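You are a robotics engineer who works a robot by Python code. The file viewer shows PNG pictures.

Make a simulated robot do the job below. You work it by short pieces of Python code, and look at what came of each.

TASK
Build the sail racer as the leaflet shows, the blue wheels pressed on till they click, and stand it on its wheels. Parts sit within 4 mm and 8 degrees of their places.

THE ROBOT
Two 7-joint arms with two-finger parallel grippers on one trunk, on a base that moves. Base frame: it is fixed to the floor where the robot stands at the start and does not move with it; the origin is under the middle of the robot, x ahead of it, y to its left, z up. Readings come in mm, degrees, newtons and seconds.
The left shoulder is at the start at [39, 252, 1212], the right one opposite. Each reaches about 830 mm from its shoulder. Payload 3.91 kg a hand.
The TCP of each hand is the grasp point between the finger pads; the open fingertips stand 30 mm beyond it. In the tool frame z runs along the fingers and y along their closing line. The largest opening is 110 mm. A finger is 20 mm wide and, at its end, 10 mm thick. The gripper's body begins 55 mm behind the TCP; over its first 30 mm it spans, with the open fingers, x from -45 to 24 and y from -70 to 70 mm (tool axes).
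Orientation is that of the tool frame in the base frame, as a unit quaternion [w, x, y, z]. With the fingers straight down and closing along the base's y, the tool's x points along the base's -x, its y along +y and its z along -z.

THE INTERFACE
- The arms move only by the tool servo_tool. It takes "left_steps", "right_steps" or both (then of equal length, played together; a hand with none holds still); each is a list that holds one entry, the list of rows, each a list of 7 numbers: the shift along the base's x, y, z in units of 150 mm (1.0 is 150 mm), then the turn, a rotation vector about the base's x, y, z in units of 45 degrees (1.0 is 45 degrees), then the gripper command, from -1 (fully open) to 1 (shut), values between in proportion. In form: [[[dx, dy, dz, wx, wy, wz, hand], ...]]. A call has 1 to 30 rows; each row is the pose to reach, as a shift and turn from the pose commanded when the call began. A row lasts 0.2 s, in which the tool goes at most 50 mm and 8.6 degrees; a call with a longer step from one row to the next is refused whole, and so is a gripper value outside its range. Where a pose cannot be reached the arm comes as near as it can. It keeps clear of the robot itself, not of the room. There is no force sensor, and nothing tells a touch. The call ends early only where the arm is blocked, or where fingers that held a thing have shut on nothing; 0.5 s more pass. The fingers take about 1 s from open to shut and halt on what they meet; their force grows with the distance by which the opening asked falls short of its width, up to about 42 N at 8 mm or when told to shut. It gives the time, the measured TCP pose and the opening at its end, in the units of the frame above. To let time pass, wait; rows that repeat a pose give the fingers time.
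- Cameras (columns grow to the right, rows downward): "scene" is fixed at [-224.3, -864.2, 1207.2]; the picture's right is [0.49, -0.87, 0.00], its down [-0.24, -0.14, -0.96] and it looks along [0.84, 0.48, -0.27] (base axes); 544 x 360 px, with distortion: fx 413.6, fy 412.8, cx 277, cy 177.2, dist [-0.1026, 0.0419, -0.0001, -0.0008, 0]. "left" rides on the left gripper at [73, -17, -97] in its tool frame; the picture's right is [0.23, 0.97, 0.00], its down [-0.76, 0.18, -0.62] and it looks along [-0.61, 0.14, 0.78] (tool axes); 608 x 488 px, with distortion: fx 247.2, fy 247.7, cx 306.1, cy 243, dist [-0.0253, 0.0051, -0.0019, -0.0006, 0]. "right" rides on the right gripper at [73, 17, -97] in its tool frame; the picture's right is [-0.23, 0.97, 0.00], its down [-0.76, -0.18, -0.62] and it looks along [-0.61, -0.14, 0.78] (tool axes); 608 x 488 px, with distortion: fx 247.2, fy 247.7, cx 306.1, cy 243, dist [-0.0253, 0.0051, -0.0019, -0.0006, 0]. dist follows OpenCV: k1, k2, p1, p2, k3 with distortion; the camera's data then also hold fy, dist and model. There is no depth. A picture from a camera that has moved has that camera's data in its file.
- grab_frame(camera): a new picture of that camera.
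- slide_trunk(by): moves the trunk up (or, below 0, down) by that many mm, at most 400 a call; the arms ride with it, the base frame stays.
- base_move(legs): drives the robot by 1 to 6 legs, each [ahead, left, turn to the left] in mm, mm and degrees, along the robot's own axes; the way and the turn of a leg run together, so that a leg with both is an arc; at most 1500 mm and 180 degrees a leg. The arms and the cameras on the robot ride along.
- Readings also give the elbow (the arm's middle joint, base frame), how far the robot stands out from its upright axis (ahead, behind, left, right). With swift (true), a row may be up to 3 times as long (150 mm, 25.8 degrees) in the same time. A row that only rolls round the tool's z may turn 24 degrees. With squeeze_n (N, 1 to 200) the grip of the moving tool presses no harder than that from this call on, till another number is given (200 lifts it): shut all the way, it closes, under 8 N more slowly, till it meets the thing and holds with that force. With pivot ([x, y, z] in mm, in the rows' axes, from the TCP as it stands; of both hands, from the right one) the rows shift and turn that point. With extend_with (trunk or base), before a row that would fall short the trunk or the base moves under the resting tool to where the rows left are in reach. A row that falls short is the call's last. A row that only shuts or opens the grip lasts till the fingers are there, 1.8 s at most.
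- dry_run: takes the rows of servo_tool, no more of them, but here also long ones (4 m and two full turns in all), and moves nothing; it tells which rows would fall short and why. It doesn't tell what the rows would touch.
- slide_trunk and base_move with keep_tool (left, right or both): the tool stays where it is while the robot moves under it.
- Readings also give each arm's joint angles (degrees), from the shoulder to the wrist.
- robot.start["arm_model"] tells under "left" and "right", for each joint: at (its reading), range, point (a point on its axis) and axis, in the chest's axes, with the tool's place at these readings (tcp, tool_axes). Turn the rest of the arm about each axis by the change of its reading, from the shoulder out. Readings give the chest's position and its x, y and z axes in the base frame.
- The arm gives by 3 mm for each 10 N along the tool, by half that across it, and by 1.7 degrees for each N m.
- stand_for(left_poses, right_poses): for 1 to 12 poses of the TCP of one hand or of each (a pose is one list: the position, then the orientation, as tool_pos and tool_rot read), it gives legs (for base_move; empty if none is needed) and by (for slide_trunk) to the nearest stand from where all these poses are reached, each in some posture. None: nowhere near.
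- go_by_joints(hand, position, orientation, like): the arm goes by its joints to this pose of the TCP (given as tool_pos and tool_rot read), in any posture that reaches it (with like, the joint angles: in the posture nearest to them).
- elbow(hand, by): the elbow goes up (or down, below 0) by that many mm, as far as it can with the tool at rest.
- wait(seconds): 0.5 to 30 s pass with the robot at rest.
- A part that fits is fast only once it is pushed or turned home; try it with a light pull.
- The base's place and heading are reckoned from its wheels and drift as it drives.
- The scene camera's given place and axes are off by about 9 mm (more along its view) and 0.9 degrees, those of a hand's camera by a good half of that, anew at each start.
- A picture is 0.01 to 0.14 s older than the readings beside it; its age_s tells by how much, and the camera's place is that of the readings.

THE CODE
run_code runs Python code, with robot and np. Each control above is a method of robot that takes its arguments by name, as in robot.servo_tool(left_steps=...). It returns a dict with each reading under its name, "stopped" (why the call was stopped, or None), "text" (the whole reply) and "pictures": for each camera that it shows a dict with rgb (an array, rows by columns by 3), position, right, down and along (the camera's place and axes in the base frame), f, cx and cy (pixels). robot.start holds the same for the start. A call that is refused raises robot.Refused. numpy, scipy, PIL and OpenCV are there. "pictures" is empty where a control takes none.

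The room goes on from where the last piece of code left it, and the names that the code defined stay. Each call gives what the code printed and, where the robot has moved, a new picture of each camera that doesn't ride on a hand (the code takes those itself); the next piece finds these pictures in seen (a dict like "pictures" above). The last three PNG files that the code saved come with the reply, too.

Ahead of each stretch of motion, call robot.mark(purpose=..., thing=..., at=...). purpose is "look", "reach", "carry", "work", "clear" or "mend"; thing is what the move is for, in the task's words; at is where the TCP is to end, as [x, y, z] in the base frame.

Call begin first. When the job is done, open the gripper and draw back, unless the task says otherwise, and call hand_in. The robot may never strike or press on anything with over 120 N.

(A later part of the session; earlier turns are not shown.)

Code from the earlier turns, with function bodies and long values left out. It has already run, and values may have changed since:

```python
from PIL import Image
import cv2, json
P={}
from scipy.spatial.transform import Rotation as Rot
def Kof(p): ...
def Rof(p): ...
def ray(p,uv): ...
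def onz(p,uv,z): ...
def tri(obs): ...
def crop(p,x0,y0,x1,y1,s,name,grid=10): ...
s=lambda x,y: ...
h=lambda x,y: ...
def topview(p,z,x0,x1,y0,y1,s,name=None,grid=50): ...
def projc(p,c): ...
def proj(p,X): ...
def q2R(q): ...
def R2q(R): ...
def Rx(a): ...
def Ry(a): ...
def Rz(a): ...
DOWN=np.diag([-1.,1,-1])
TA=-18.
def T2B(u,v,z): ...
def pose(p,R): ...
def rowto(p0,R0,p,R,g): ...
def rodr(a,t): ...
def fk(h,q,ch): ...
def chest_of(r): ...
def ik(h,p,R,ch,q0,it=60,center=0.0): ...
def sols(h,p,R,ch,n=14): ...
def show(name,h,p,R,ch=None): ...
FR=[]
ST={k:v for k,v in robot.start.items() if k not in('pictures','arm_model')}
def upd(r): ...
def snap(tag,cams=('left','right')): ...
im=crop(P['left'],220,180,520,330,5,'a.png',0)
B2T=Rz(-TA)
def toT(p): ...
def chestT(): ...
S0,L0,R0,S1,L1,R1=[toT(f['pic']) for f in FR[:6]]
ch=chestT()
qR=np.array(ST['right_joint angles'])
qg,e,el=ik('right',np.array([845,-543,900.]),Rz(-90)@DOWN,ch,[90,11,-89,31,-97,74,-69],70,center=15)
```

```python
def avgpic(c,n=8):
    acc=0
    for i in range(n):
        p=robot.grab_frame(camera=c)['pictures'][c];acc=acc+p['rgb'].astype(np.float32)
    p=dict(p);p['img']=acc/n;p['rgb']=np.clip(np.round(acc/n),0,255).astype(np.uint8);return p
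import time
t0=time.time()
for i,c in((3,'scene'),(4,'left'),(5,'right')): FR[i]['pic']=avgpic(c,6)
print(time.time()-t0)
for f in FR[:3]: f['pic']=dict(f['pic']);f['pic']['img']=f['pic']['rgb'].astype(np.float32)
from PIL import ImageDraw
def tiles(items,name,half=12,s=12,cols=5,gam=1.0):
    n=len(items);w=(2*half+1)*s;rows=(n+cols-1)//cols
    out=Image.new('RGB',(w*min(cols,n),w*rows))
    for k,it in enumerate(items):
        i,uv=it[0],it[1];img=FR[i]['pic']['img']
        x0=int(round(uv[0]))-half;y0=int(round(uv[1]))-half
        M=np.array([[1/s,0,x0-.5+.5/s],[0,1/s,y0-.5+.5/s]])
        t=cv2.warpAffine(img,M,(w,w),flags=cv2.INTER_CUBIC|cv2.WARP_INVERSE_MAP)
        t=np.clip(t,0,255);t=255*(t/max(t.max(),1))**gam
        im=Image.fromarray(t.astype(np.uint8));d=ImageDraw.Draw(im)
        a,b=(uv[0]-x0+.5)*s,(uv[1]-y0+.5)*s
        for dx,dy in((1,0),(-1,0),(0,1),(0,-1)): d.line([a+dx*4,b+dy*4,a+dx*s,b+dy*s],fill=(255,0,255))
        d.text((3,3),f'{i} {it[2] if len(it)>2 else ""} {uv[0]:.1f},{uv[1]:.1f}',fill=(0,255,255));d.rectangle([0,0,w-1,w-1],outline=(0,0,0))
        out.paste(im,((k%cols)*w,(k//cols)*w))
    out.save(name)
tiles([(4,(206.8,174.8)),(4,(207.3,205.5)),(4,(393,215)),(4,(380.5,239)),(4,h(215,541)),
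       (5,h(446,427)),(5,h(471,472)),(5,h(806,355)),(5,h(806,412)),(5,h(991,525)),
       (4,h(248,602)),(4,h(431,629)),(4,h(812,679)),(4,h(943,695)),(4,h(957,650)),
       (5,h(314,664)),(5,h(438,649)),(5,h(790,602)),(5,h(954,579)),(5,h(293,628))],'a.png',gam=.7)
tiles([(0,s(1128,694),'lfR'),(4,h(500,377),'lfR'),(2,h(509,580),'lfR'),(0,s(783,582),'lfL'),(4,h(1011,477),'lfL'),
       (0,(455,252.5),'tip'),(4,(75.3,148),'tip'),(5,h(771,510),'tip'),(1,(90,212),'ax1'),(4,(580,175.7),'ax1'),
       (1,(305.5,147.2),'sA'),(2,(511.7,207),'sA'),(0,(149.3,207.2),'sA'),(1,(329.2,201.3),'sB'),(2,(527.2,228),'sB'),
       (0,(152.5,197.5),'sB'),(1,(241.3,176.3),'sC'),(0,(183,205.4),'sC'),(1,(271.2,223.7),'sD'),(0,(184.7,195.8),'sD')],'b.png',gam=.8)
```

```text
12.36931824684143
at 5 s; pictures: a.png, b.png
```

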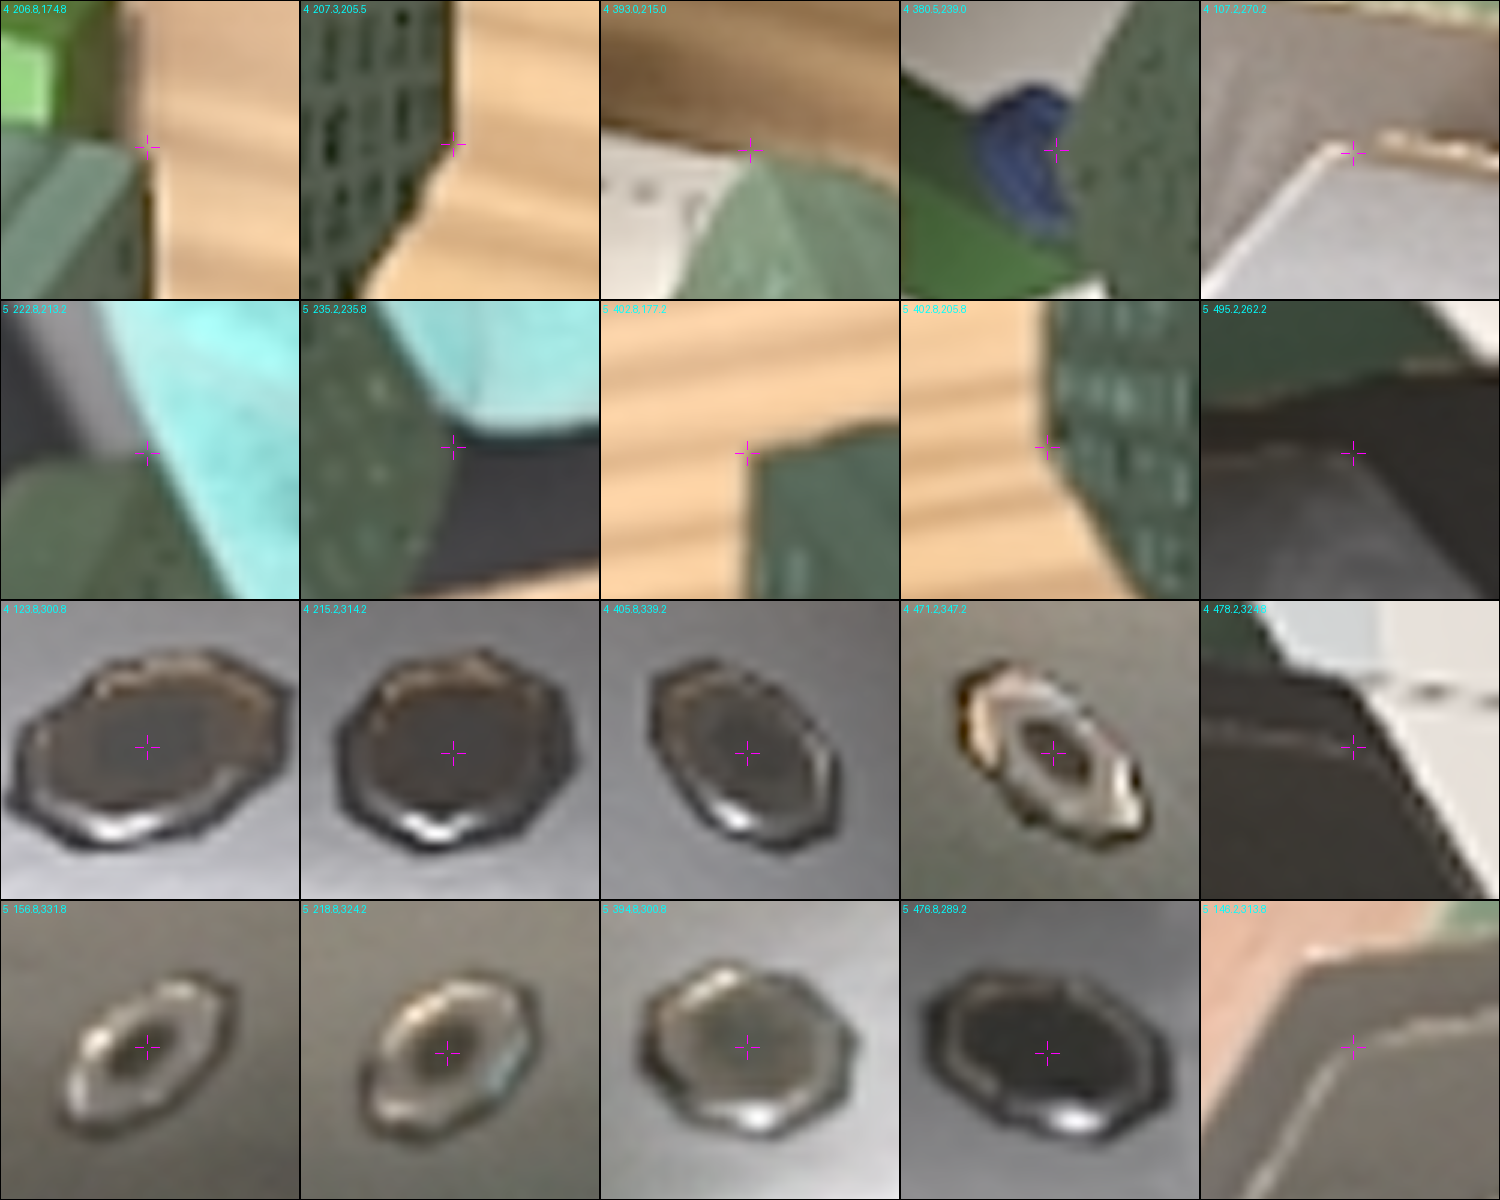

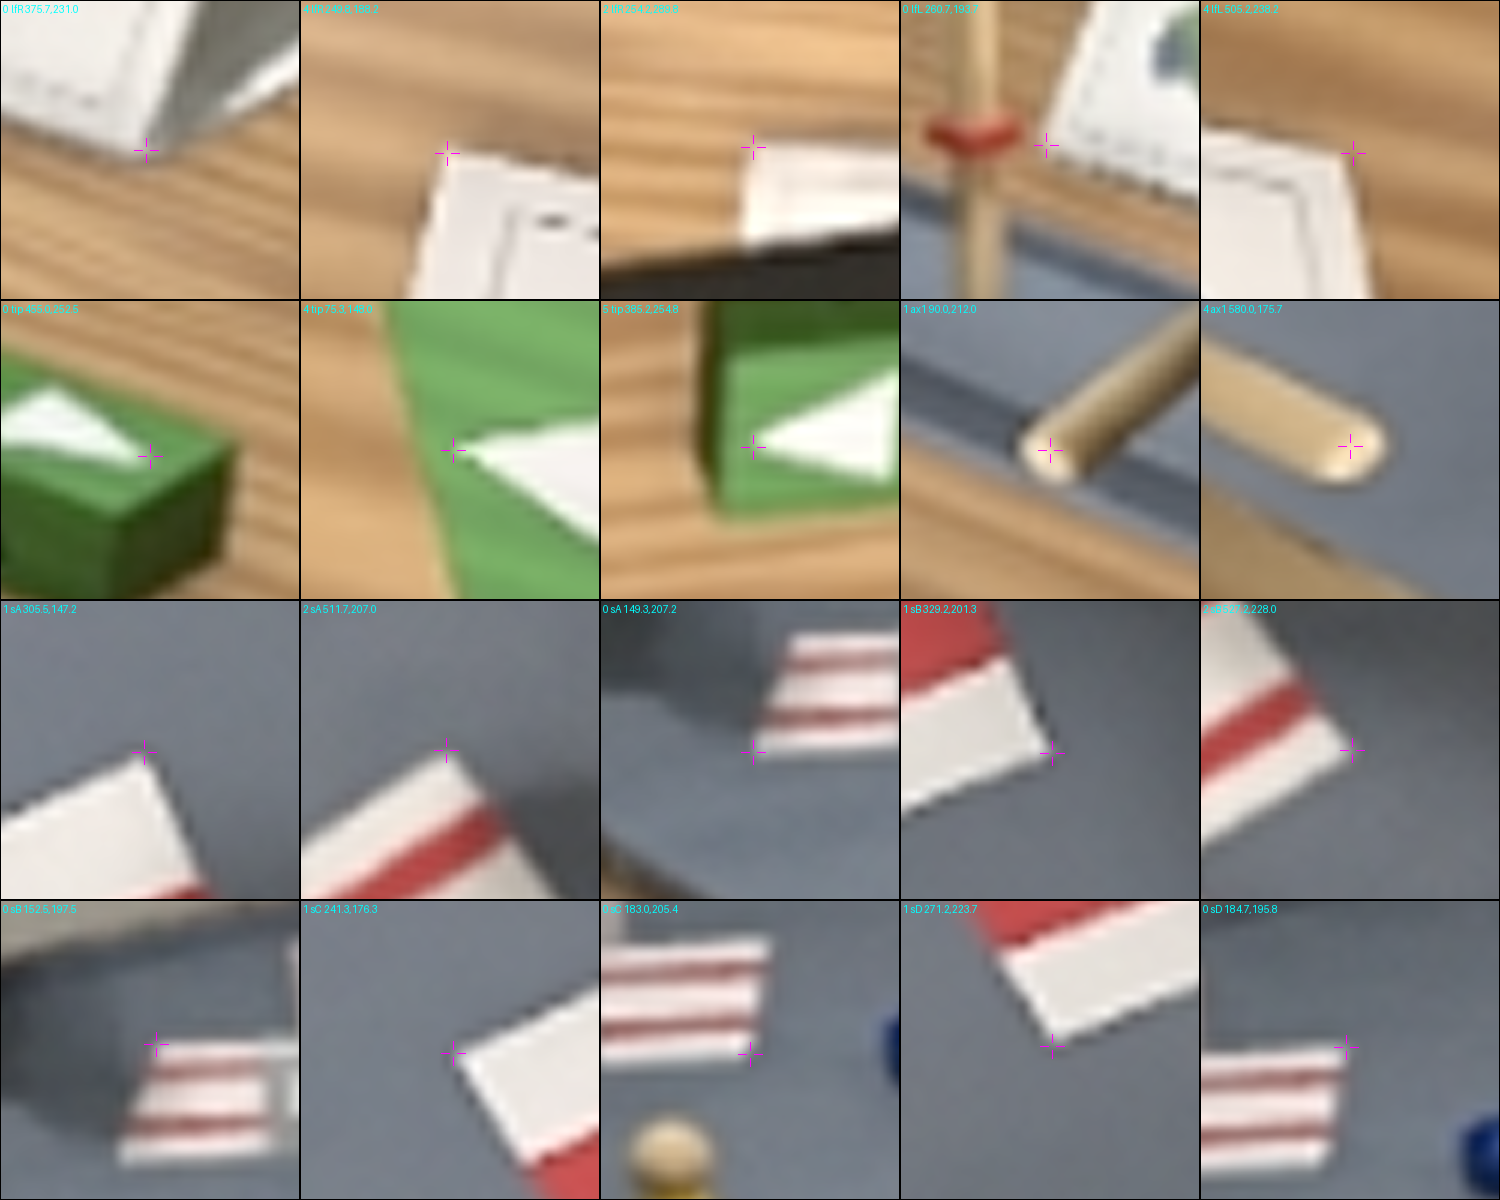

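```python
X={};PR={};STOPS={};TERMS={}
def par(n,v,sig=None):
    X[n]=np.array(v,float).reshape(-1)
    PR[n]=(X[n].copy(),np.broadcast_to(np.array(1e3 if sig is None else sig,float),X[n].shape).copy())
def ex(w):
    t=np.sqrt(w[0]**2+w[1]**2+w[2]**2)
    return np.eye(3) if t<1e-12 else rodr(np.asarray(w)/t,np.radians(t))
def lg(R): return np.degrees(Rot.from_matrix(R).as_rotvec())
def mount(sg):
    p=np.array([73.,17*sg,-97]);al=np.array([-0.6058,-0.1407*sg,0.7831]);ri=np.array([-0.2265*sg,0.974,0]);al/=np.linalg.norm(al);ri-=al*(ri@al);ri/=np.linalg.norm(ri)
    return p,np.array([ri,np.cross(al,ri),al]).T
MT={'left':mount(-1),'right':mount(1),'scene':(S0['position'],Rof(S0))}
for c in('left','right'):
    par('m_'+c,np.zeros(6),[4,4,4,.6,.6,.6]);par('off_'+c,np.zeros(6),[.7,.7,.5,.08,.08,.1])
par('m_scene',np.zeros(6),[10,10,10,1,1,1]);par('drift',np.zeros(3),[10,10,1])
def addstop(name,hand,p,R,stand=1,sig=(.3,.3,.3,.06,.06,.06)):
    STOPS[name]=(hand,np.array(p,float),np.array(R),stand);par(name,np.zeros(6),sig);return name
def toolpose(name):
    hand,p,R,stand=STOPS[name];o=X['off_'+hand];d=X[name]
    p=p+o[:3]+d[:3];R=ex(d[3:])@R@ex(o[3:])
    if stand==0:
        D=ex([0,0,X['drift'][2]]);p=D@p+np.r_[X['drift'][:2],0];R=D@R
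    return p,R
def sdeps(name): return [name,'off_'+STOPS[name][0]]+(['drift'] if STOPS[name][3]==0 else [])
def campose(i):
    f=FR[i];c=f['cam'];m=X['m_'+c];pm=MT[c][0]+m[:3];Rm=MT[c][1]@ex(m[3:])
    if c=='scene': return pm,Rm
    p,R=toolpose(f['stop']);return p+R@pm,R@Rm
def fdeps(i):
    f=FR[i];return ['m_'+f['cam']]+([] if f['cam']=='scene' else sdeps(f['stop']))
def cam(i):
    p,R=campose(i);q=dict(FR[i]['pic']);q.update(position=p,right=R[:,0],down=R[:,1],along=R[:,2]);return q
def pj(i,W):
    p,R=campose(i);return projc(FR[i]['pic'],(np.atleast_2d(W)-p)@R)
def resid(t):
    if t['i'] is None: return np.atleast_1d(t['fn']())/t['sig']
    d=pj(t['i'],t['fn']())-t['uv']
    return (d.ravel() if t['n'] is None else (d*t['n']).sum(1))/t['sig']
def term(key,i,fn,deps,uv,sig=.5,n=None):
    TERMS[key]=dict(i=i,fn=fn,deps=list(dict.fromkeys(list(deps)+(fdeps(i) if i is not None else []))),uv=None if uv is None else np.atleast_2d(np.array(uv,float)),sig=sig,n=n)
def obs(name,lst,sig=.5):
    if name not in X: par(name,tri([(cam(i),uv) for i,uv in lst])[0])
    for i,uv in lst: term((name,i),i,lambda name=name:X[name],[name],uv,sig)
SD={}
def solve(free=None,it=4,verbose=True):
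    ts=[t for t in TERMS.values() if free is None or any(d in free for d in t['deps'])]
    names=[n for n in X if (free is None or n in free) and any(n in t['deps'] for t in ts)]
    ix={};k=0
    for n in names: ix[n]=np.arange(k,k+len(X[n]));k+=len(X[n])
    for _ in range(it):
        A=np.zeros((k,k));b=np.zeros(k);cost=0
        for n in names:
            w=1/PR[n][1]**2;A[ix[n],ix[n]]+=w;b[ix[n]]+=w*(X[n]-PR[n][0]);cost+=(w*(X[n]-PR[n][0])**2).sum()
        for t in ts:
            r=resid(t);cols=[];J=[]
            for n in t['deps']:
                if n in ix:
                    for j in range(len(X[n])):
                        X[n][j]+=1e-3;J.append((resid(t)-r)/1e-3);X[n][j]-=1e-3;cols.append(ix[n][j])
            J=np.array(J).T
            a=np.abs(r*t['sig'])/0.5 if t['n'] is not None else np.abs(r)/2.5
            w=np.where(a>1,1/np.maximum(a,1e-9),1)
            A[np.ix_(cols,cols)]+=J.T@(J*w[:,None]);b[cols]+=J.T@(r*w);cost+=(r*r*w).sum()
        d=-np.linalg.solve(A,b)
        for n in names: X[n]+=d[ix[n]]
        if np.abs(d).max()<.01: break
    C=np.linalg.inv(A)
    for n in names: SD[n]=np.sqrt(np.diag(C))[ix[n]]
    if verbose: print('cost',round(cost,1),'terms',len(ts))
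def pr(*ns):
    for n in ns: print(n,X[n],'+-',SD.get(n))
def worst(n=10,filt=None):
    L=[(float(np.sqrt(np.mean((resid(t)*t['sig'])**2))),k) for k,t in TERMS.items() if t['i'] is not None and (filt is None or filt(k))]
    L.sort(key=lambda a:-a[0]);print([(round(a,2),k) for a,k in L[:n]],'median',round(np.median([a for a,k in L]),2))
CMD={'left':(np.array([784.3,-315.7,1005.2]),Rz(-0.2)@DOWN),'right':(np.array([531.3,-691.2,1130.3]),Rz(-0.2)@DOWN)}
# the start frames: the same arm poses, with the base at its first place
for c,i0,i1 in(('left',1,4),('right',2,5)):
    p,R=CMD[c];FR[i1]['stop']=addstop(f's{i1}',c,p,R)
    p0=Rz(18.2)@(p-CMD['left'][0])+B2T@np.array([568,-9,1005.2]);FR[i0]['stop']=addstop(f's{i0}',c,p0,Rz(18.2)@R,0)
def intool(stop,pts):
    p,R=toolpose(stop);return np.atleast_2d(pts)@R.T+p
par('pad',[10,30,0],[.3,.3,.15]);par('screw',[24,-63,50,25],[3,5,10,10])
def padpts(g): 
    w,z,e=X['pad'];return np.array([[w,-g/2-e,z],[-w,-g/2-e,z],[w,g/2+e,z],[-w,g/2+e,z]])
def scr(): 
    x,z,a,b=X['screw'];return np.array([[x,-a,z],[x,-b,z],[x,b,z],[x,a,z]])
term(('pad',4),4,lambda:intool('s4',padpts(110)),['pad'],[(206.9,174.8),(207.3,205.8),(393,215),(380.6,239)],.3)
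term(('pad',5),5,lambda:intool('s5',padpts(110)),['pad'],[(223,213.2),(235.5,236.2),(402.8,177.2),(402.4,205.5)],.3)
term(('scr',4),4,lambda:intool('s4',scr()),['screw'],[(123.8,300.9),(215.2,314.1),(406,339.6),(471.3,347.6)],.4)
term(('scr',5),5,lambda:intool('s5',scr()),['screw'],[(156.6,332.2),(218.8,324),(394.7,300.9),(476.9,289)],.4)
solve()
obs('lfR',[(0,(375.5,231)),(4,(249.5,187.8)),(2,(253.7,289.4))])
obs('lfL',[(0,(260.3,193.9)),(4,(504.2,238.1))])
obs('tip',[(0,(455.3,252.7)),(4,(75.1,148)),(5,(385,254.8))])
obs('tri2',[(0,(439.3,250.3)),(4,(99.3,143.3)),(5,(397.3,248.3))])
obs('tri3',[(0,(446.8,246.6)),(4,(103.5,165.8)),(5,(396.3,257.6))])
obs('sq',[(0,(434.2,245.3)),(4,(120.3,160)),(5,h(814,505))])
obs('cFR',[(0,(452.2,257.2)),(4,(67.3,128.3)),(5,(383,247.4))])
obs('cFL',[(0,(462.5,251.2)),(4,(75.8,163)),(5,(382.3,261))])
obs('cRR',[(0,(392.5,234.3)),(4,(198.5,167))])
obs('ax1',[(0,(239.5,185.5)),(1,(90,212)),(4,(580,175.9))])
obs('ax2',[(0,(237.4,177.3)),(4,(588.8,220))])
obs('red1',[(1,(118,190.3)),(4,(542,157.5)),(2,(397.7,266.5))],.7)
obs('sA',[(1,(305.5,147.2)),(2,(511.7,207)),(0,(149.3,207.2))])
obs('sB',[(1,(329.2,201.3)),(2,(527.2,228)),(0,(152.5,197.5))])
obs('sC',[(1,(241.3,176.3)),(0,(183,205.4))]);obs('sD',[(1,(271.2,223.7)),(0,(184.7,195.8))])
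obs('head',[(0,(176.4,213.8)),(1,h(264,57))],.7)
term('flat1',None,lambda:np.diff([X[n][2] for n in('tip','tri2','tri3','sq','cFR','cFL','cRR')]),['tip','tri2','tri3','sq','cFR','cFL','cRR'],None,.2)
term('flat2',None,lambda:np.r_[X['lfR'][2]-X['lfL'][2],X['ax1'][2]-X['ax2'][2],np.diff([X[n][2] for n in('sA','sB','sC','sD')])],['lfR','lfL','ax1','ax2','sA','sB','sC','sD'],None,.2)
solve(it=15);worst()
pr(*[n for n in X if not n[1:].isdigit()])
```

```text
cost 28.2 terms 4
cost 44.2 terms 51
[(0.37, ('tip', 5)), (0.31, ('pad', 4)), (0.29, ('pad', 5)), (0.29, ('tri2', 5)), (0.28, ('cFL', 0)), (0.28, ('lfL', 0)), (0.28, ('tip', 4)), (0.27, ('cRR', 0)), (0.26, ('tip', 0)), (0.25, ('sB', 0))] median 0.11
m_left [ 3.18  1.39 -0.01 -0.55  0.25 -0.23] +- [0.54 0.33 0.57 0.23 0.12 0.07]
off_left [-0.21  0.15 -0.03  0.01  0.01 -0.02] +- [0.67 0.68 0.49 0.07 0.08 0.09]
m_right [ 5.55 -3.47 -6.19 -0.18  0.38 -0.42] +- [0.53 0.29 0.56 0.2  0.1  0.07]
off_right [ 0.16 -0.19  0.05  0.02 -0.02  0.04] +- [0.67 0.68 0.49 0.08 0.08 0.09]
m_scene [  9.     6.45 -10.88  -0.5    1.07   0.83] +- [6.15 4.67 6.25 0.32 0.32 0.23]
drift [ 0.25 -1.61  0.29] +- [1.9  4.4  0.28]
pad [ 9.59 30.02 -0.01] +- [0.08 0.3  0.15]
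screw [ 22.27 -61.99  45.63  25.05] +- [0.65 0.6  0.51 0.29]
lfR [ 882.23 -372.35  779.89] +- [1.97 1.04 2.3 ]
lfL [875.95  50.54 779.88] +- [2.13 3.46 2.31]
tip [ 866.51 -582.37  799.28] +- [1.82 1.16 1.75]
tri2 [ 854.   -552.12  799.21] +- [1.74 1.08 1.74]
tri3 [ 883.23 -554.82  799.14] +- [1.87 1.1  1.74]
sq [ 870.38 -531.71  799.09] +- [1.79 1.04 1.74]
cFR [ 844.1  -584.64  799.04] +- [1.73 1.15 1.74]
cFL [ 887.06 -588.57  799.04] +- [1.91 1.18 1.74]
cRR [ 857.35 -435.44  799.06] +- [1.7  0.94 1.75]
ax1 [746.02 -10.66 849.34] +- [1.27 2.23 1.54]
ax2 [790.61  54.52 849.35] +- [1.47 2.91 1.56]
red1 [746.21 -10.23 792.1 ] +- [1.49 2.32 1.91]
sA [562.91 183.48 780.59] +- [2.12 3.13 2.36]
sB [610.93 254.22 780.59] +- [2.39 3.45 2.36]
sC [642.8  128.73 780.57] +- [2.   2.8  2.36]
sD [691.89 199.34 780.57] +- [2.37 3.18 2.36]
head [544.91  -6.85 818.39] +- [1.66 2.48 2.68]
at 5 s; pictures: none, as the robot has not moved
```

```python
T2Bm=Rz(TA)
def mark(purpose,thing,p): robot.mark(purpose=purpose,thing=thing,at=[round(float(a),1) for a in T2Bm@np.array(p,float)])
mark('reach','green body',[869,-545,810])
r=upd(robot.slide_trunk(by=-50,keep_tool='left'));print(r['text'])
ch=chestT();print(ch)
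for hh in('left','right'): print(B2T@ST[hh+'_tool_pos'],lg(B2T@q2R(ST[hh+'_tool_rot'])@DOWN))
qR=np.array(ST['right_joint angles'])
print(ik('right',np.array([869,-545,808.]),Rz(-95)@DOWN,ch,[90,11,-89,31,-97,74,-69],70,center=15))
qg,e,el=ik('right',np.array([800,-545,975.]),Rz(-95)@DOWN,ch,[90,11,-89,31,-97,74,-69],70,center=15);print(qg,e,el)
for s_ in np.linspace(0,1,9):
    p,R,pts,_=fk('right',qR+(qg-qR)*s_,ch);print(p,R[:,2],pts[3])
```

```text
time_s: 6.2
left_tool_pos: [647.5, -542.2, 1004.4]
left_tool_rot: [-0.001, 0.158, 0.987, 0.0]
left_finger_gap: 110.1
left_joint angles: [98.3, -3.2, -52.0, 65.1, 55.5, -115.3, 54.6]
left_elbow: [540.4, -277.4, 1079.4]
right_tool_pos: [291.9, -822.3, 1080.0]
right_tool_rot: [0.002, 0.159, 0.987, 0.0]
right_finger_gap: 110.0
right_joint angles: [31.9, 98.8, 12.8, 133.0, -70.0, 98.1, -135.1]
right_elbow: [9.7, -932.8, 1215.6]
trunk travel left (down, up): [-417.0, 97.0]
robot x, y, heading: [111.3, -358.8, -17.9]
stands out: [619.0, 283.0, 316.0, 654.0]
chest position: [150.6, -370.3, 1164.4]
chest axes: [[0.8614, -0.2835, -0.4215], [0.3126, 0.9499, 0.0], [0.4004, -0.1317, 0.9068]]
(array([ 257.66, -305.64, 1164.4 ]), array([[ 0.91,  0.  ,  0.42],
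       [-0.  ,  1.  , -0.  ],
       [-0.42, -0.  ,  0.91]]))
[ 783.36 -315.57 1004.4 ] [-0.02  0.11 -0.19]
[ 531.72 -691.85 1080.  ] [ 0.04 -0.23 -0.3 ]
(array([100.73,  20.01, -91.92,  44.63, -94.67,  75.77, -59.78]), np.float64(2.7770140640248162e-05), array([ 587.45, -644.57, 1075.85]))
[119.76  36.99 -96.17  81.15 -85.68  87.39 -41.36] 1.1814766195501626e-05 [ 557.24 -735.21 1176.74]
[ 530.98 -692.95 1080.43] [ 0. -0. -1.] [ 295.71 -885.69 1216.63]
[ 557.58 -702.65 1058.41] [ 0.01  0.16 -0.99] [ 300.37 -890.6  1170.8 ]
[ 589.09 -698.25 1031.79] [ 0.01  0.29 -0.96] [ 321.31 -887.62 1129.84]
[ 624.55 -678.87 1005.33] [-0.01  0.38 -0.92] [ 355.79 -876.93 1099.15]
[ 661.34 -647.39  983.01] [-0.04  0.42 -0.91] [ 399.41 -859.06 1082.79]
[ 696.86 -610.14  967.07] [-0.08  0.4  -0.91] [ 446.78 -834.84 1083.  ]
[ 730.39 -575.48  958.58] [-0.09  0.32 -0.94] [ 492.2  -805.33 1100.05]
[ 763.79 -551.76  959.55] [-0.07  0.19 -0.98] [ 530.43 -771.72 1132.34]
[ 800. -545.  975.] [ 0.  0. -1.] [ 557.24 -735.21 1176.74]
at 6 s; pictures: scene
```

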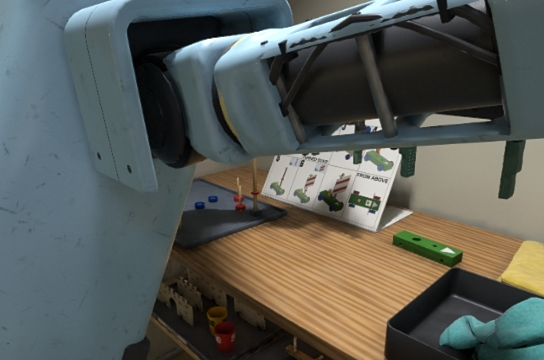

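```python
EP={'left':'off_left','right':'off_right'}
def addstop(name,hand,p,R,stand=1,sig=(.3,.3,.3,.06,.06,.06)):
    STOPS[name]=(hand,np.array(p,float),np.array(R),stand,EP[hand]);par(name,np.zeros(6),sig);return name
for k in list(STOPS):
    if len(STOPS[k])==4: STOPS[k]=STOPS[k]+('off_'+STOPS[k][0],)
def toolpose(name):
    hand,p,R,stand,ep=STOPS[name];o=X[ep];d=X[name]
    p=p+o[:3]+d[:3];R=ex(d[3:])@R@ex(o[3:])
    if stand==0:
        D=ex([0,0,X['drift'][2]]);p=D@p+np.r_[X['drift'][:2],0];R=D@R
    return p,R
def sdeps(name): return [name,STOPS[name][4]]+(['drift'] if STOPS[name][3]==0 else [])
def newepoch(hand,sig=(.7,.7,.7,.1,.1,.1)):
    n=f'off_{hand}{len(FR)}';par(n,np.zeros(6),sig);EP[hand]=n
def meas(hand): return B2T@np.array(ST[hand+'_tool_pos']),B2T@q2R(ST[hand+'_tool_rot'])
CUR={};MOVED={'left':True,'right':True}
def report(hand):
    p,R=meas(hand);pc,Rc=CMD[hand];pf,Rf,_,_=fk(hand,ST[hand+'_joint angles'],ch)
    print(hand,'cmd',pc,'read-cmd',p-pc,lg(R@Rc.T),'fk-cmd',pf-pc,lg(Rf@Rc.T),'gap',ST[hand+'_finger_gap'],'q',ST[hand+'_joint angles'],'trunk',ST['trunk travel left (down, up)'][1])
def snap(tag,cams=('left','right'),n=4):
    out=[]
    for c in cams:
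        p=avgpic(c,n);i=len(FR);FR.append(dict(cam=c,pic=p,st=dict(ST),tag=tag,stand=1));out.append(i)
        if c!='scene':
            if MOVED[c]:
                sn=addstop(f's{i}',c,*CMD[c]);CUR[c]=sn;MOVED[c]=False
                pm,Rm=meas(c);pt=toT(p);R2=Rof(pt)@MT[c][1].T;p2=pt['position']-CMD[c][1]@(MT[c][0]+np.array([-.4,0,-.4]))
                def fn(sn=sn,pm=pm,Rm=Rm,p2=p2,R2=R2):
                    a,b=toolpose(sn);return np.r_[(a-pm)/.8,lg(b@Rm.T)/.18,(a-p2)/1.,lg(b@R2.T)/.18]
                term(('read',sn),None,fn,sdeps(sn),None,1.)
            FR[i]['stop']=CUR[c]
        Image.fromarray(p['rgb']).resize((p['rgb'].shape[1]*2,p['rgb'].shape[0]*2),Image.LANCZOS).save(c+'.png')
    print(tag,dict(zip(cams,out)));return out
tp=np.array([815,-545,965.]);tR=Rz(-95)@DOWN
qg,e,el=ik('right',tp,tR,ch,[112,30,-88,75,-92,88,-45]);print(qg,e,el)
mark('reach','green body',[869,-545,810])
r=upd(robot.go_by_joints(hand='right',position=[float(a) for a in T2Bm@tp],orientation=R2q(T2Bm@tR),like=[float(a) for a in qg]));print(r['text'])
CMD['right']=(tp,tR);newepoch('right');newepoch('left')
report('right');report('left')
snap('over body')
```

```text
[113.66  34.94 -88.05  76.39 -91.3   90.94 -43.79] 0.013445411158361353 [ 564.2  -724.83 1150.63]
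time_s: 10.1
left_tool_pos: [647.5, -542.3, 1004.7]
left_tool_rot: [-0.001, 0.158, 0.987, 0.0]
left_finger_gap: 110.1
left_joint angles: [98.7, -3.3, -51.8, 65.2, 55.5, -115.6, 54.7]
left_elbow: [541.6, -275.0, 1077.9]
right_tool_pos: [606.9, -770.5, 963.9]
right_tool_rot: [0.0, 0.835, 0.551, 0.0]
right_finger_gap: 110.0
right_joint angles: [113.4, 35.0, -86.8, 76.6, -91.9, 91.8, -43.5]
right_elbow: [315.1, -865.5, 1146.2]
trunk travel left (down, up): [-417.0, 97.0]
robot x, y, heading: [111.3, -358.8, -17.9]
stands out: [669.0, 284.0, 316.0, 488.0]
chest position: [151.3, -370.6, 1163.6]
chest axes: [[0.8599, -0.2829, -0.4248], [0.3126, 0.9499, 0.0001], [0.4035, -0.1328, 0.9053]]
right cmd [ 815. -545.  965.] read-cmd [ 0.29 -0.25 -1.1 ] [ 0.    0.   -0.16] fk-cmd [0.08 0.09 4.62] [ 0.01 -0.22 -0.18] gap 110.0 q [113.4, 35.0, -86.8, 76.6, -91.9, 91.8, -43.5] trunk 97.0
left cmd [ 784.3 -315.7 1005.2] read-cmd [-0.91  0.03 -0.5 ] [-0.02  0.11  0.01] fk-cmd [-0.91 -0.34  4.01] [ 0.05 -0.21 -0.01] gap 110.1 q [98.7, -3.3, -51.8, 65.2, 55.5, -115.6, 54.7] trunk 97.0
over body {'left': 6, 'right': 7}
at 10 s; pictures: scene, left.png, right.png
```

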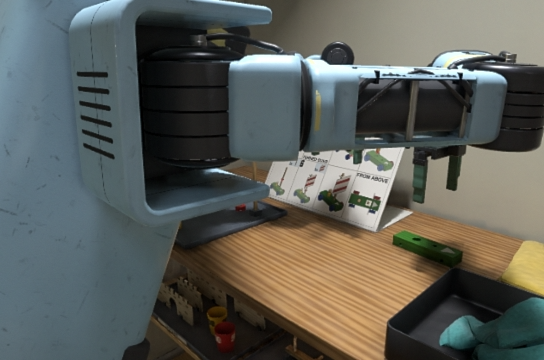

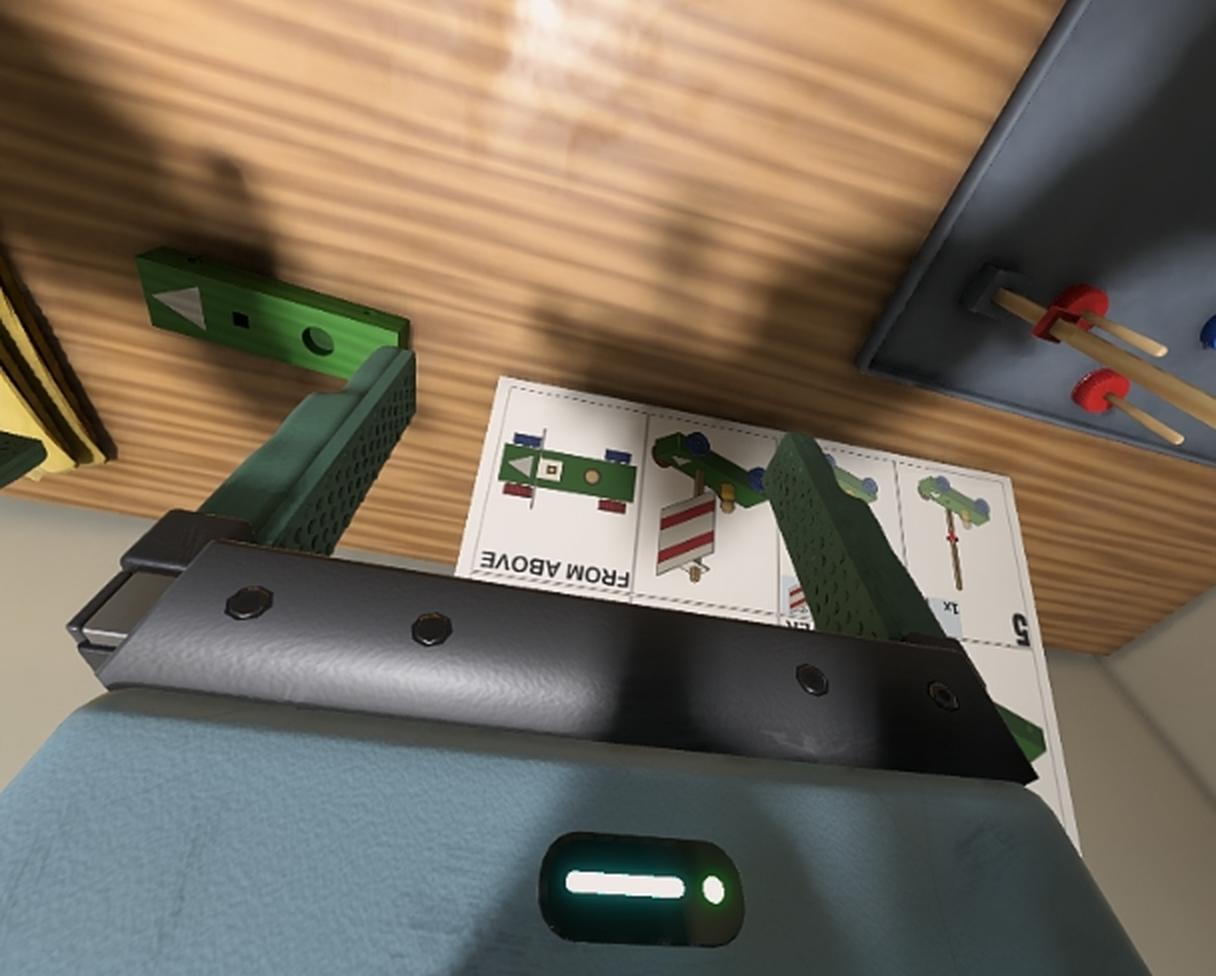

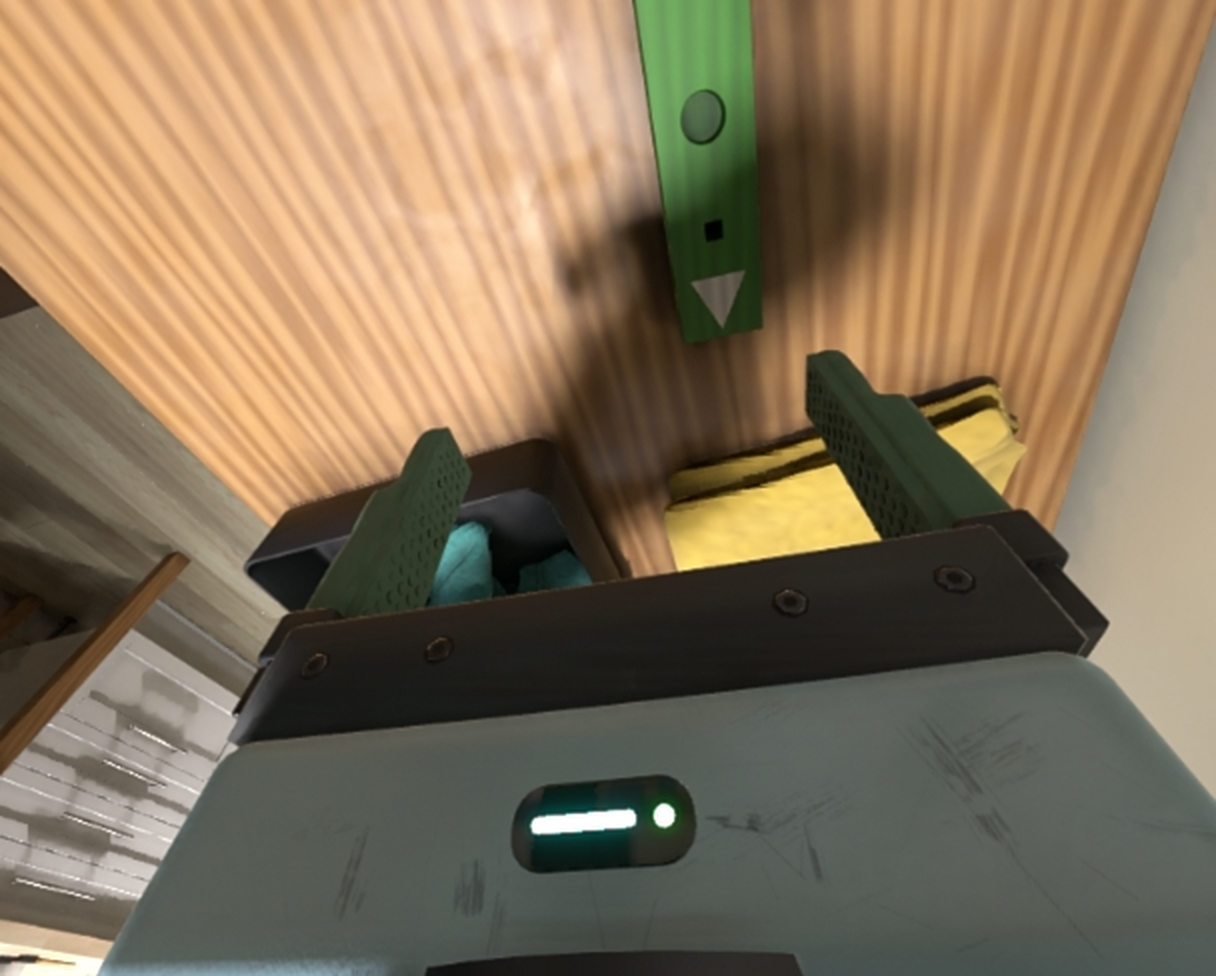

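```python
from scipy.ndimage import map_coordinates, gaussian_filter1d
def gripboxes(stop,g):
    p,R=toolpose(stop);B=[]
    for sg in(-1,1):
        for (y0,y1,z0,z1) in((g/2,g/2+12,-5,30),(g/2,g/2+21,-56,2)):
            B.append((p,R,np.array([-10.5,min(sg*y0,sg*y1),z0]),np.array([10.5,max(sg*y0,sg*y1),z1])))
        B.append((p,R,np.array([-13,min(sg*g/2,sg*(g/2+23)),-60]),np.array([14,max(sg*g/2,sg*(g/2+23)),-42])))
    B.append((p,R,np.array([-45,-72,-130]),np.array([24,72,-54])))
    return B
def boxes_of(i):
    f=FR[i];B=[]
    for j,g in enumerate(FR):
        if g['cam']!='scene' and g['tag']==f['tag']: B+=gripboxes(g['stop'],g['st'][g['cam']+'_finger_gap'])
    return B
def hidden(i,W,extra=(),mg=1.5):
    c=campose(i)[0];hid=np.zeros(len(W),bool)
    for p,R,lo,hi in boxes_of(i)+list(extra):
        o=(c-p)@R;d=(W-c)@R;d=np.where(np.abs(d)<1e-9,1e-9,d)
        t0=(lo-mg-o)/d;t1=(hi+mg-o)/d;a=np.minimum(t0,t1).max(1);b=np.maximum(t0,t1).min(1)
        hid|=(a<b)&(a<1)&(b>0)
    return hid
def edge(key,i,curve,deps,ts,search=2.5,minc=6,neff=3,sig=.25,extra=(),mg=1.5,keep=None,col=None):
    """curve(t)->world points. finds the picture's edge along the normals"""
    ts=np.asarray(ts,float);W=curve(ts);uv=pj(i,W);tg=pj(i,curve(ts+1e-3))-uv;tg/=np.linalg.norm(tg,axis=1)[:,None]+1e-12
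    n=np.c_[-tg[:,1],tg[:,0]];img=FR[i]['pic']['img'];Hh,Ww=img.shape[:2]
    p,R=campose(i)
    ok=(uv[:,0]>4)&(uv[:,0]<Ww-5)&(uv[:,1]>4)&(uv[:,1]<Hh-5)&~hidden(i,W,extra,mg)&((W-p)@R[:,2]>10)
    if keep is not None: ok&=keep(uv)
    TERMS.pop(key,None)
    if ok.sum()<2: return 0
    ts,uv,n,tg=ts[ok],uv[ok],n[ok],tg[ok]
    o=np.arange(-search-2,search+2.01,.125);prof=0
    for k in(-.5,0,.5):
        q=uv[:,None,:]+n[:,None,:]*o[None,:,None]+k*tg[:,None,:]
        prof=prof+cv2.remap(img,q[...,0].astype(np.float32),q[...,1].astype(np.float32),cv2.INTER_CUBIC)/3
    g=gaussian_filter1d(prof,4,axis=1,order=1)*8
    g=np.linalg.norm(g,axis=2) if col is None else np.abs(g@np.array(col,float))
    pk=(g[:,1:-1]>=g[:,:-2])&(g[:,1:-1]>g[:,2:])&(np.abs(o[1:-1])<=search)
    sc=np.where(pk,g[:,1:-1]*np.exp(-.5*(o[1:-1]/search)**2),0);j=sc.argmax(1)+1;r_=np.arange(len(j))
    a,b,c=g[r_,j-1],g[r_,j],g[r_,j+1];off=o[j]+.125*.5*(a-c)/np.minimum(a-2*b+c,-1e-9)
    ok=(sc.max(1)>0)&(b>minc)
    if ok.sum()<2: return 0
    ts,m,n=ts[ok],(uv+n*off[:,None])[ok],n[ok]
    term(key,i,lambda:curve(ts),deps,m,sig*np.sqrt(max(len(ts)/neff,1)),n);return len(ts)
def overlay(i,box,s,name,curves=(),gam=1.0,dots=True):
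    x0,y0,x1,y1=[int(a) for a in box];img=FR[i]['pic']['img']
    M=np.array([[1/s,0,x0-.5+.5/s],[0,1/s,y0-.5+.5/s]])
    t=np.clip(cv2.warpAffine(img,M,((x1-x0)*s,(y1-y0)*s),flags=cv2.INTER_CUBIC|cv2.WARP_INVERSE_MAP),0,255)
    im=Image.fromarray((255*(t/255)**gam).astype(np.uint8));d=ImageDraw.Draw(im);f=lambda uv:(uv-[x0,y0]+.5)*s
    if dots:
        for k,t in TERMS.items():
            if t['i']==i:
                for a,b in f(pj(i,t['fn']())): d.ellipse([a-1,b-1,a+1,b+1],fill=(0,255,255))
                for a,b in f(t['uv']): d.ellipse([a-1,b-1,a+1,b+1],fill=(255,0,255))
    for W in curves: d.line([tuple(a) for a in f(pj(i,W))],fill=(255,255,0))
    for x in range((x0//20+1)*20,x1,20): d.line([(x-x0+.5)*s,0,(x-x0+.5)*s,6],fill=(255,255,0));d.text(((x-x0+.5)*s+2,5),str(x),fill=(255,255,0))
    for y in range((y0//20+1)*20,y1,20): d.line([0,(y-y0+.5)*s,6,(y-y0+.5)*s],fill=(255,255,0));d.text((8,(y-y0+.5)*s-5),str(y),fill=(255,255,0))
    if name: im.save(name)
    return im
def around(i,W,pad=12):
    uv=pj(i,W);Hh,Ww=FR[i]['pic']['img'].shape[:2]
    return [max(0,uv[:,0].min()-pad),max(0,uv[:,1].min()-pad),min(Ww,uv[:,0].max()+pad),min(Hh,uv[:,1].max()+pad)]
def view(i,W,name,curves=(),pad=12,size=1100,**k):
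    b=around(i,W,pad);s_=int(max(2,min(16,size/max(b[2]-b[0],b[3]-b[1]))));return overlay(i,b,s_,name,curves,**k)
# object poses: in the world, or in a hand
OBJ={}
def mkobj(n,p,R,hand=None,sig=(20,20,20,10,10,10)):
    OBJ[n]=(np.array(R),hand);par(n,np.r_[p,0,0,0],sig)
def stop_at(i,hand):
    for g in FR:
        if g['cam']==hand and g['tag']==FR[i]['tag']: return g['stop']
def opose(n,i=None):
    R0,hand=OBJ[n];p=X[n][:3];R=ex(X[n][3:])@R0
    if hand and i is not None:
        a,b=toolpose(stop_at(i,hand));return a+b@p,b@R
    return p.copy(),R
def odeps(n,i): return [n]+(sdeps(stop_at(i,OBJ[n][1])) if OBJ[n][1] else [])
def ow(n,i,L):
    p,R=opose(n,i);return np.atleast_2d(L)@R.T+p
par('cd',[150,43,24],3);par('ah',[52,-52,-3,3.5],2);par('sqh',[19.5,4.5],2);par('dh',[-25,9],3);par('tr',[70,41,14.7],2)
def seg(a,b,t): return np.asarray(a,float)+(np.asarray(b,float)-a)*np.asarray(t)[:,None]
def body_curves():
    C={}
    for ax in range(3):
        o=[k for k in range(3) if k!=ax]
        for s1 in(-1,1):
            for s2 in(-1,1):
                a=np.zeros(3);a[ax]=-1;a[o[0]]=s1;a[o[1]]=s2;b=a.copy();b[ax]=1
                C[('e',ax,s1,s2)]=(lambda t,a=a,b=b:seg(a*X['cd']/2,b*X['cd']/2,t),['cd'],[np.eye(3)[o[0]]*s1,np.eye(3)[o[1]]*s2],np.linspace(.04,.96,40) if ax==0 else np.linspace(.15,.85,10),3 if ax==0 else 2)
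    for sd in(-1,1):
        for k in(0,1):
            C[('ah',sd,k)]=(lambda t,sd=sd,k=k:np.c_[X['ah'][k]+X['ah'][3]*np.cos(2*np.pi*t),0*t+sd*X['cd'][1]/2,X['ah'][2]+X['ah'][3]*np.sin(2*np.pi*t)],['cd','ah'],[np.array([0,sd,0])],np.arange(20)/20,4)
    up=[np.array([0,0,1])]
    C[('dh',)]=(lambda t:np.c_[X['dh'][0]+X['dh'][1]*np.cos(2*np.pi*t),X['dh'][1]*np.sin(2*np.pi*t),0*t+X['cd'][2]/2],['cd','dh'],up,np.arange(32)/32,5)
    q=[(1,1),(1,-1),(-1,-1),(-1,1),(1,1)]
    sq=lambda k:np.array([X['sqh'][0]+q[k][0]*X['sqh'][1],q[k][1]*X['sqh'][1],X['cd'][2]/2])
    for k in range(4): C[('sq',k)]=(lambda t,k=k:seg(sq(k),sq(k+1),t),['cd','sqh'],up,np.linspace(.3,.7,4),1)
    tr=lambda k:np.array([[X['tr'][0],0,X['cd'][2]/2+.2],[X['tr'][1],X['tr'][2],X['cd'][2]/2+.2],[X['tr'][1],-X['tr'][2],X['cd'][2]/2+.2]])[k%3]
    for k in range(3): C[('tr',k)]=(lambda t,k=k:seg(tr(k),tr(k+1),t),['cd','tr'],up,np.linspace(.2,.8,8),2)
    return C
BC=body_curves()
def fit_edges(n,i,C,search=2.5,only=None,skip=(),mincos=.25,**kw):
    p,R=opose(n,i);c=(campose(i)[0]-p)@R;tot=0
    for k,(cv,dp,ns,ts,ne) in C.items():
        TERMS.pop((n,i,k),None)
        if (only and k[0] not in only) or k in skip or k[0] in skip: continue
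        v=c-cv(ts).mean(0);v/=np.linalg.norm(v);cs=[v@a for a in ns]
        if max(cs)<(mincos if len(ns)==1 else .12): continue
        if len(ns)==2 and 0<min(cs)<.1: continue
        tot+=edge((n,i,k),i,lambda t,cv=cv:ow(n,i,cv(t)),dp+odeps(n,i),ts,search,neff=ne,**kw)
    return tot
def wire(n,i,C): return [ow(n,i,v[0](np.linspace(0,1,25))) for v in C.values()]
mkobj('b0',[872.3,-512,787],Rz(-95.1),sig=(20,20,20,.02,.02,10))
obs('tip',[(7,h(722,329))]);obs('tri2',[(7,h(691,281))]);obs('tri3',[(7,h(745,269))]);obs('sq',[(7,h(713,230))]);obs('cFL',[(7,h(762,328))])
solve();pr('tip','cFR','cRR')
X['b0'][:3]=(X['cFL']+X['cRR'])/2-[0,0,12]
for srch in(3,2,1.5):
    for i in(3,4,5,6,7): fit_edges('b0',i,BC,srch)
    solve()
worst();pr('b0','cd','ah','sqh','dh','tr','m_left','m_right','m_scene')
for i,nm in((3,'a'),(4,'b'),(7,'c')): view(i,np.vstack(wire('b0',i,BC)),nm+'.png',gam=.7)
```

```text
cost 62.3 terms 58
tip [ 863.12 -582.93  800.36] +- [0.69 0.79 1.59]
cFR [ 841.14 -585.18  800.11] +- [0.79 0.86 1.58]
cRR [ 854.68 -436.33  800.11] +- [0.91 0.76 1.6 ]
cost 524.4 terms 137
cost 411.9 terms 137
cost 350.5 terms 137
[(1.16, ('b0', 4, ('e', 1, -1, -1))), (0.97, ('b0', 4, ('ah', -1, 1))), (0.97, ('b0', 4, ('ah', -1, 0))), (0.93, ('b0', 5, ('ah', -1, 0))), (0.88, ('b0', 6, ('ah', -1, 1))), (0.81, ('b0', 5, ('e', 2, 1, -1))), (0.79, ('b0', 4, ('e', 2, -1, -1))), (0.78, ('b0', 3, ('ah', -1, 0))), (0.68, ('b0', 6, ('ah', -1, 0))), (0.68, ('b0', 6, ('e', 2, -1, -1)))] median 0.16
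b0 [ 869.16 -512.04  788.92   -0.      0.      0.22] +- [0.52 0.47 1.09 0.02 0.02 0.09]
cd [150.04  43.85  23.62] +- [0.4  0.18 0.24]
ah [ 53.51 -50.54  -7.05   4.08] +- [0.25 0.27 0.22 0.11]
sqh [20.17  4.41] +- [0.15 0.08]
dh [-25.94   9.8 ] +- [0.15 0.07]
tr [70.84 42.07 14.27] +- [0.53 0.18 0.25]
m_left [ 2.95  1.85 -0.73 -0.29  0.11 -0.16] +- [0.4  0.24 0.46 0.13 0.09 0.06]
m_right [ 5.25 -3.77 -6.81  0.05  0.44 -0.45] +- [0.4  0.22 0.47 0.12 0.08 0.06]
m_scene [  6.04  11.38 -12.46  -0.38   1.36   0.81] +- [4.03 3.23 4.69 0.24 0.23 0.18]
at 10 s; pictures: a.png, b.png, c.png
```

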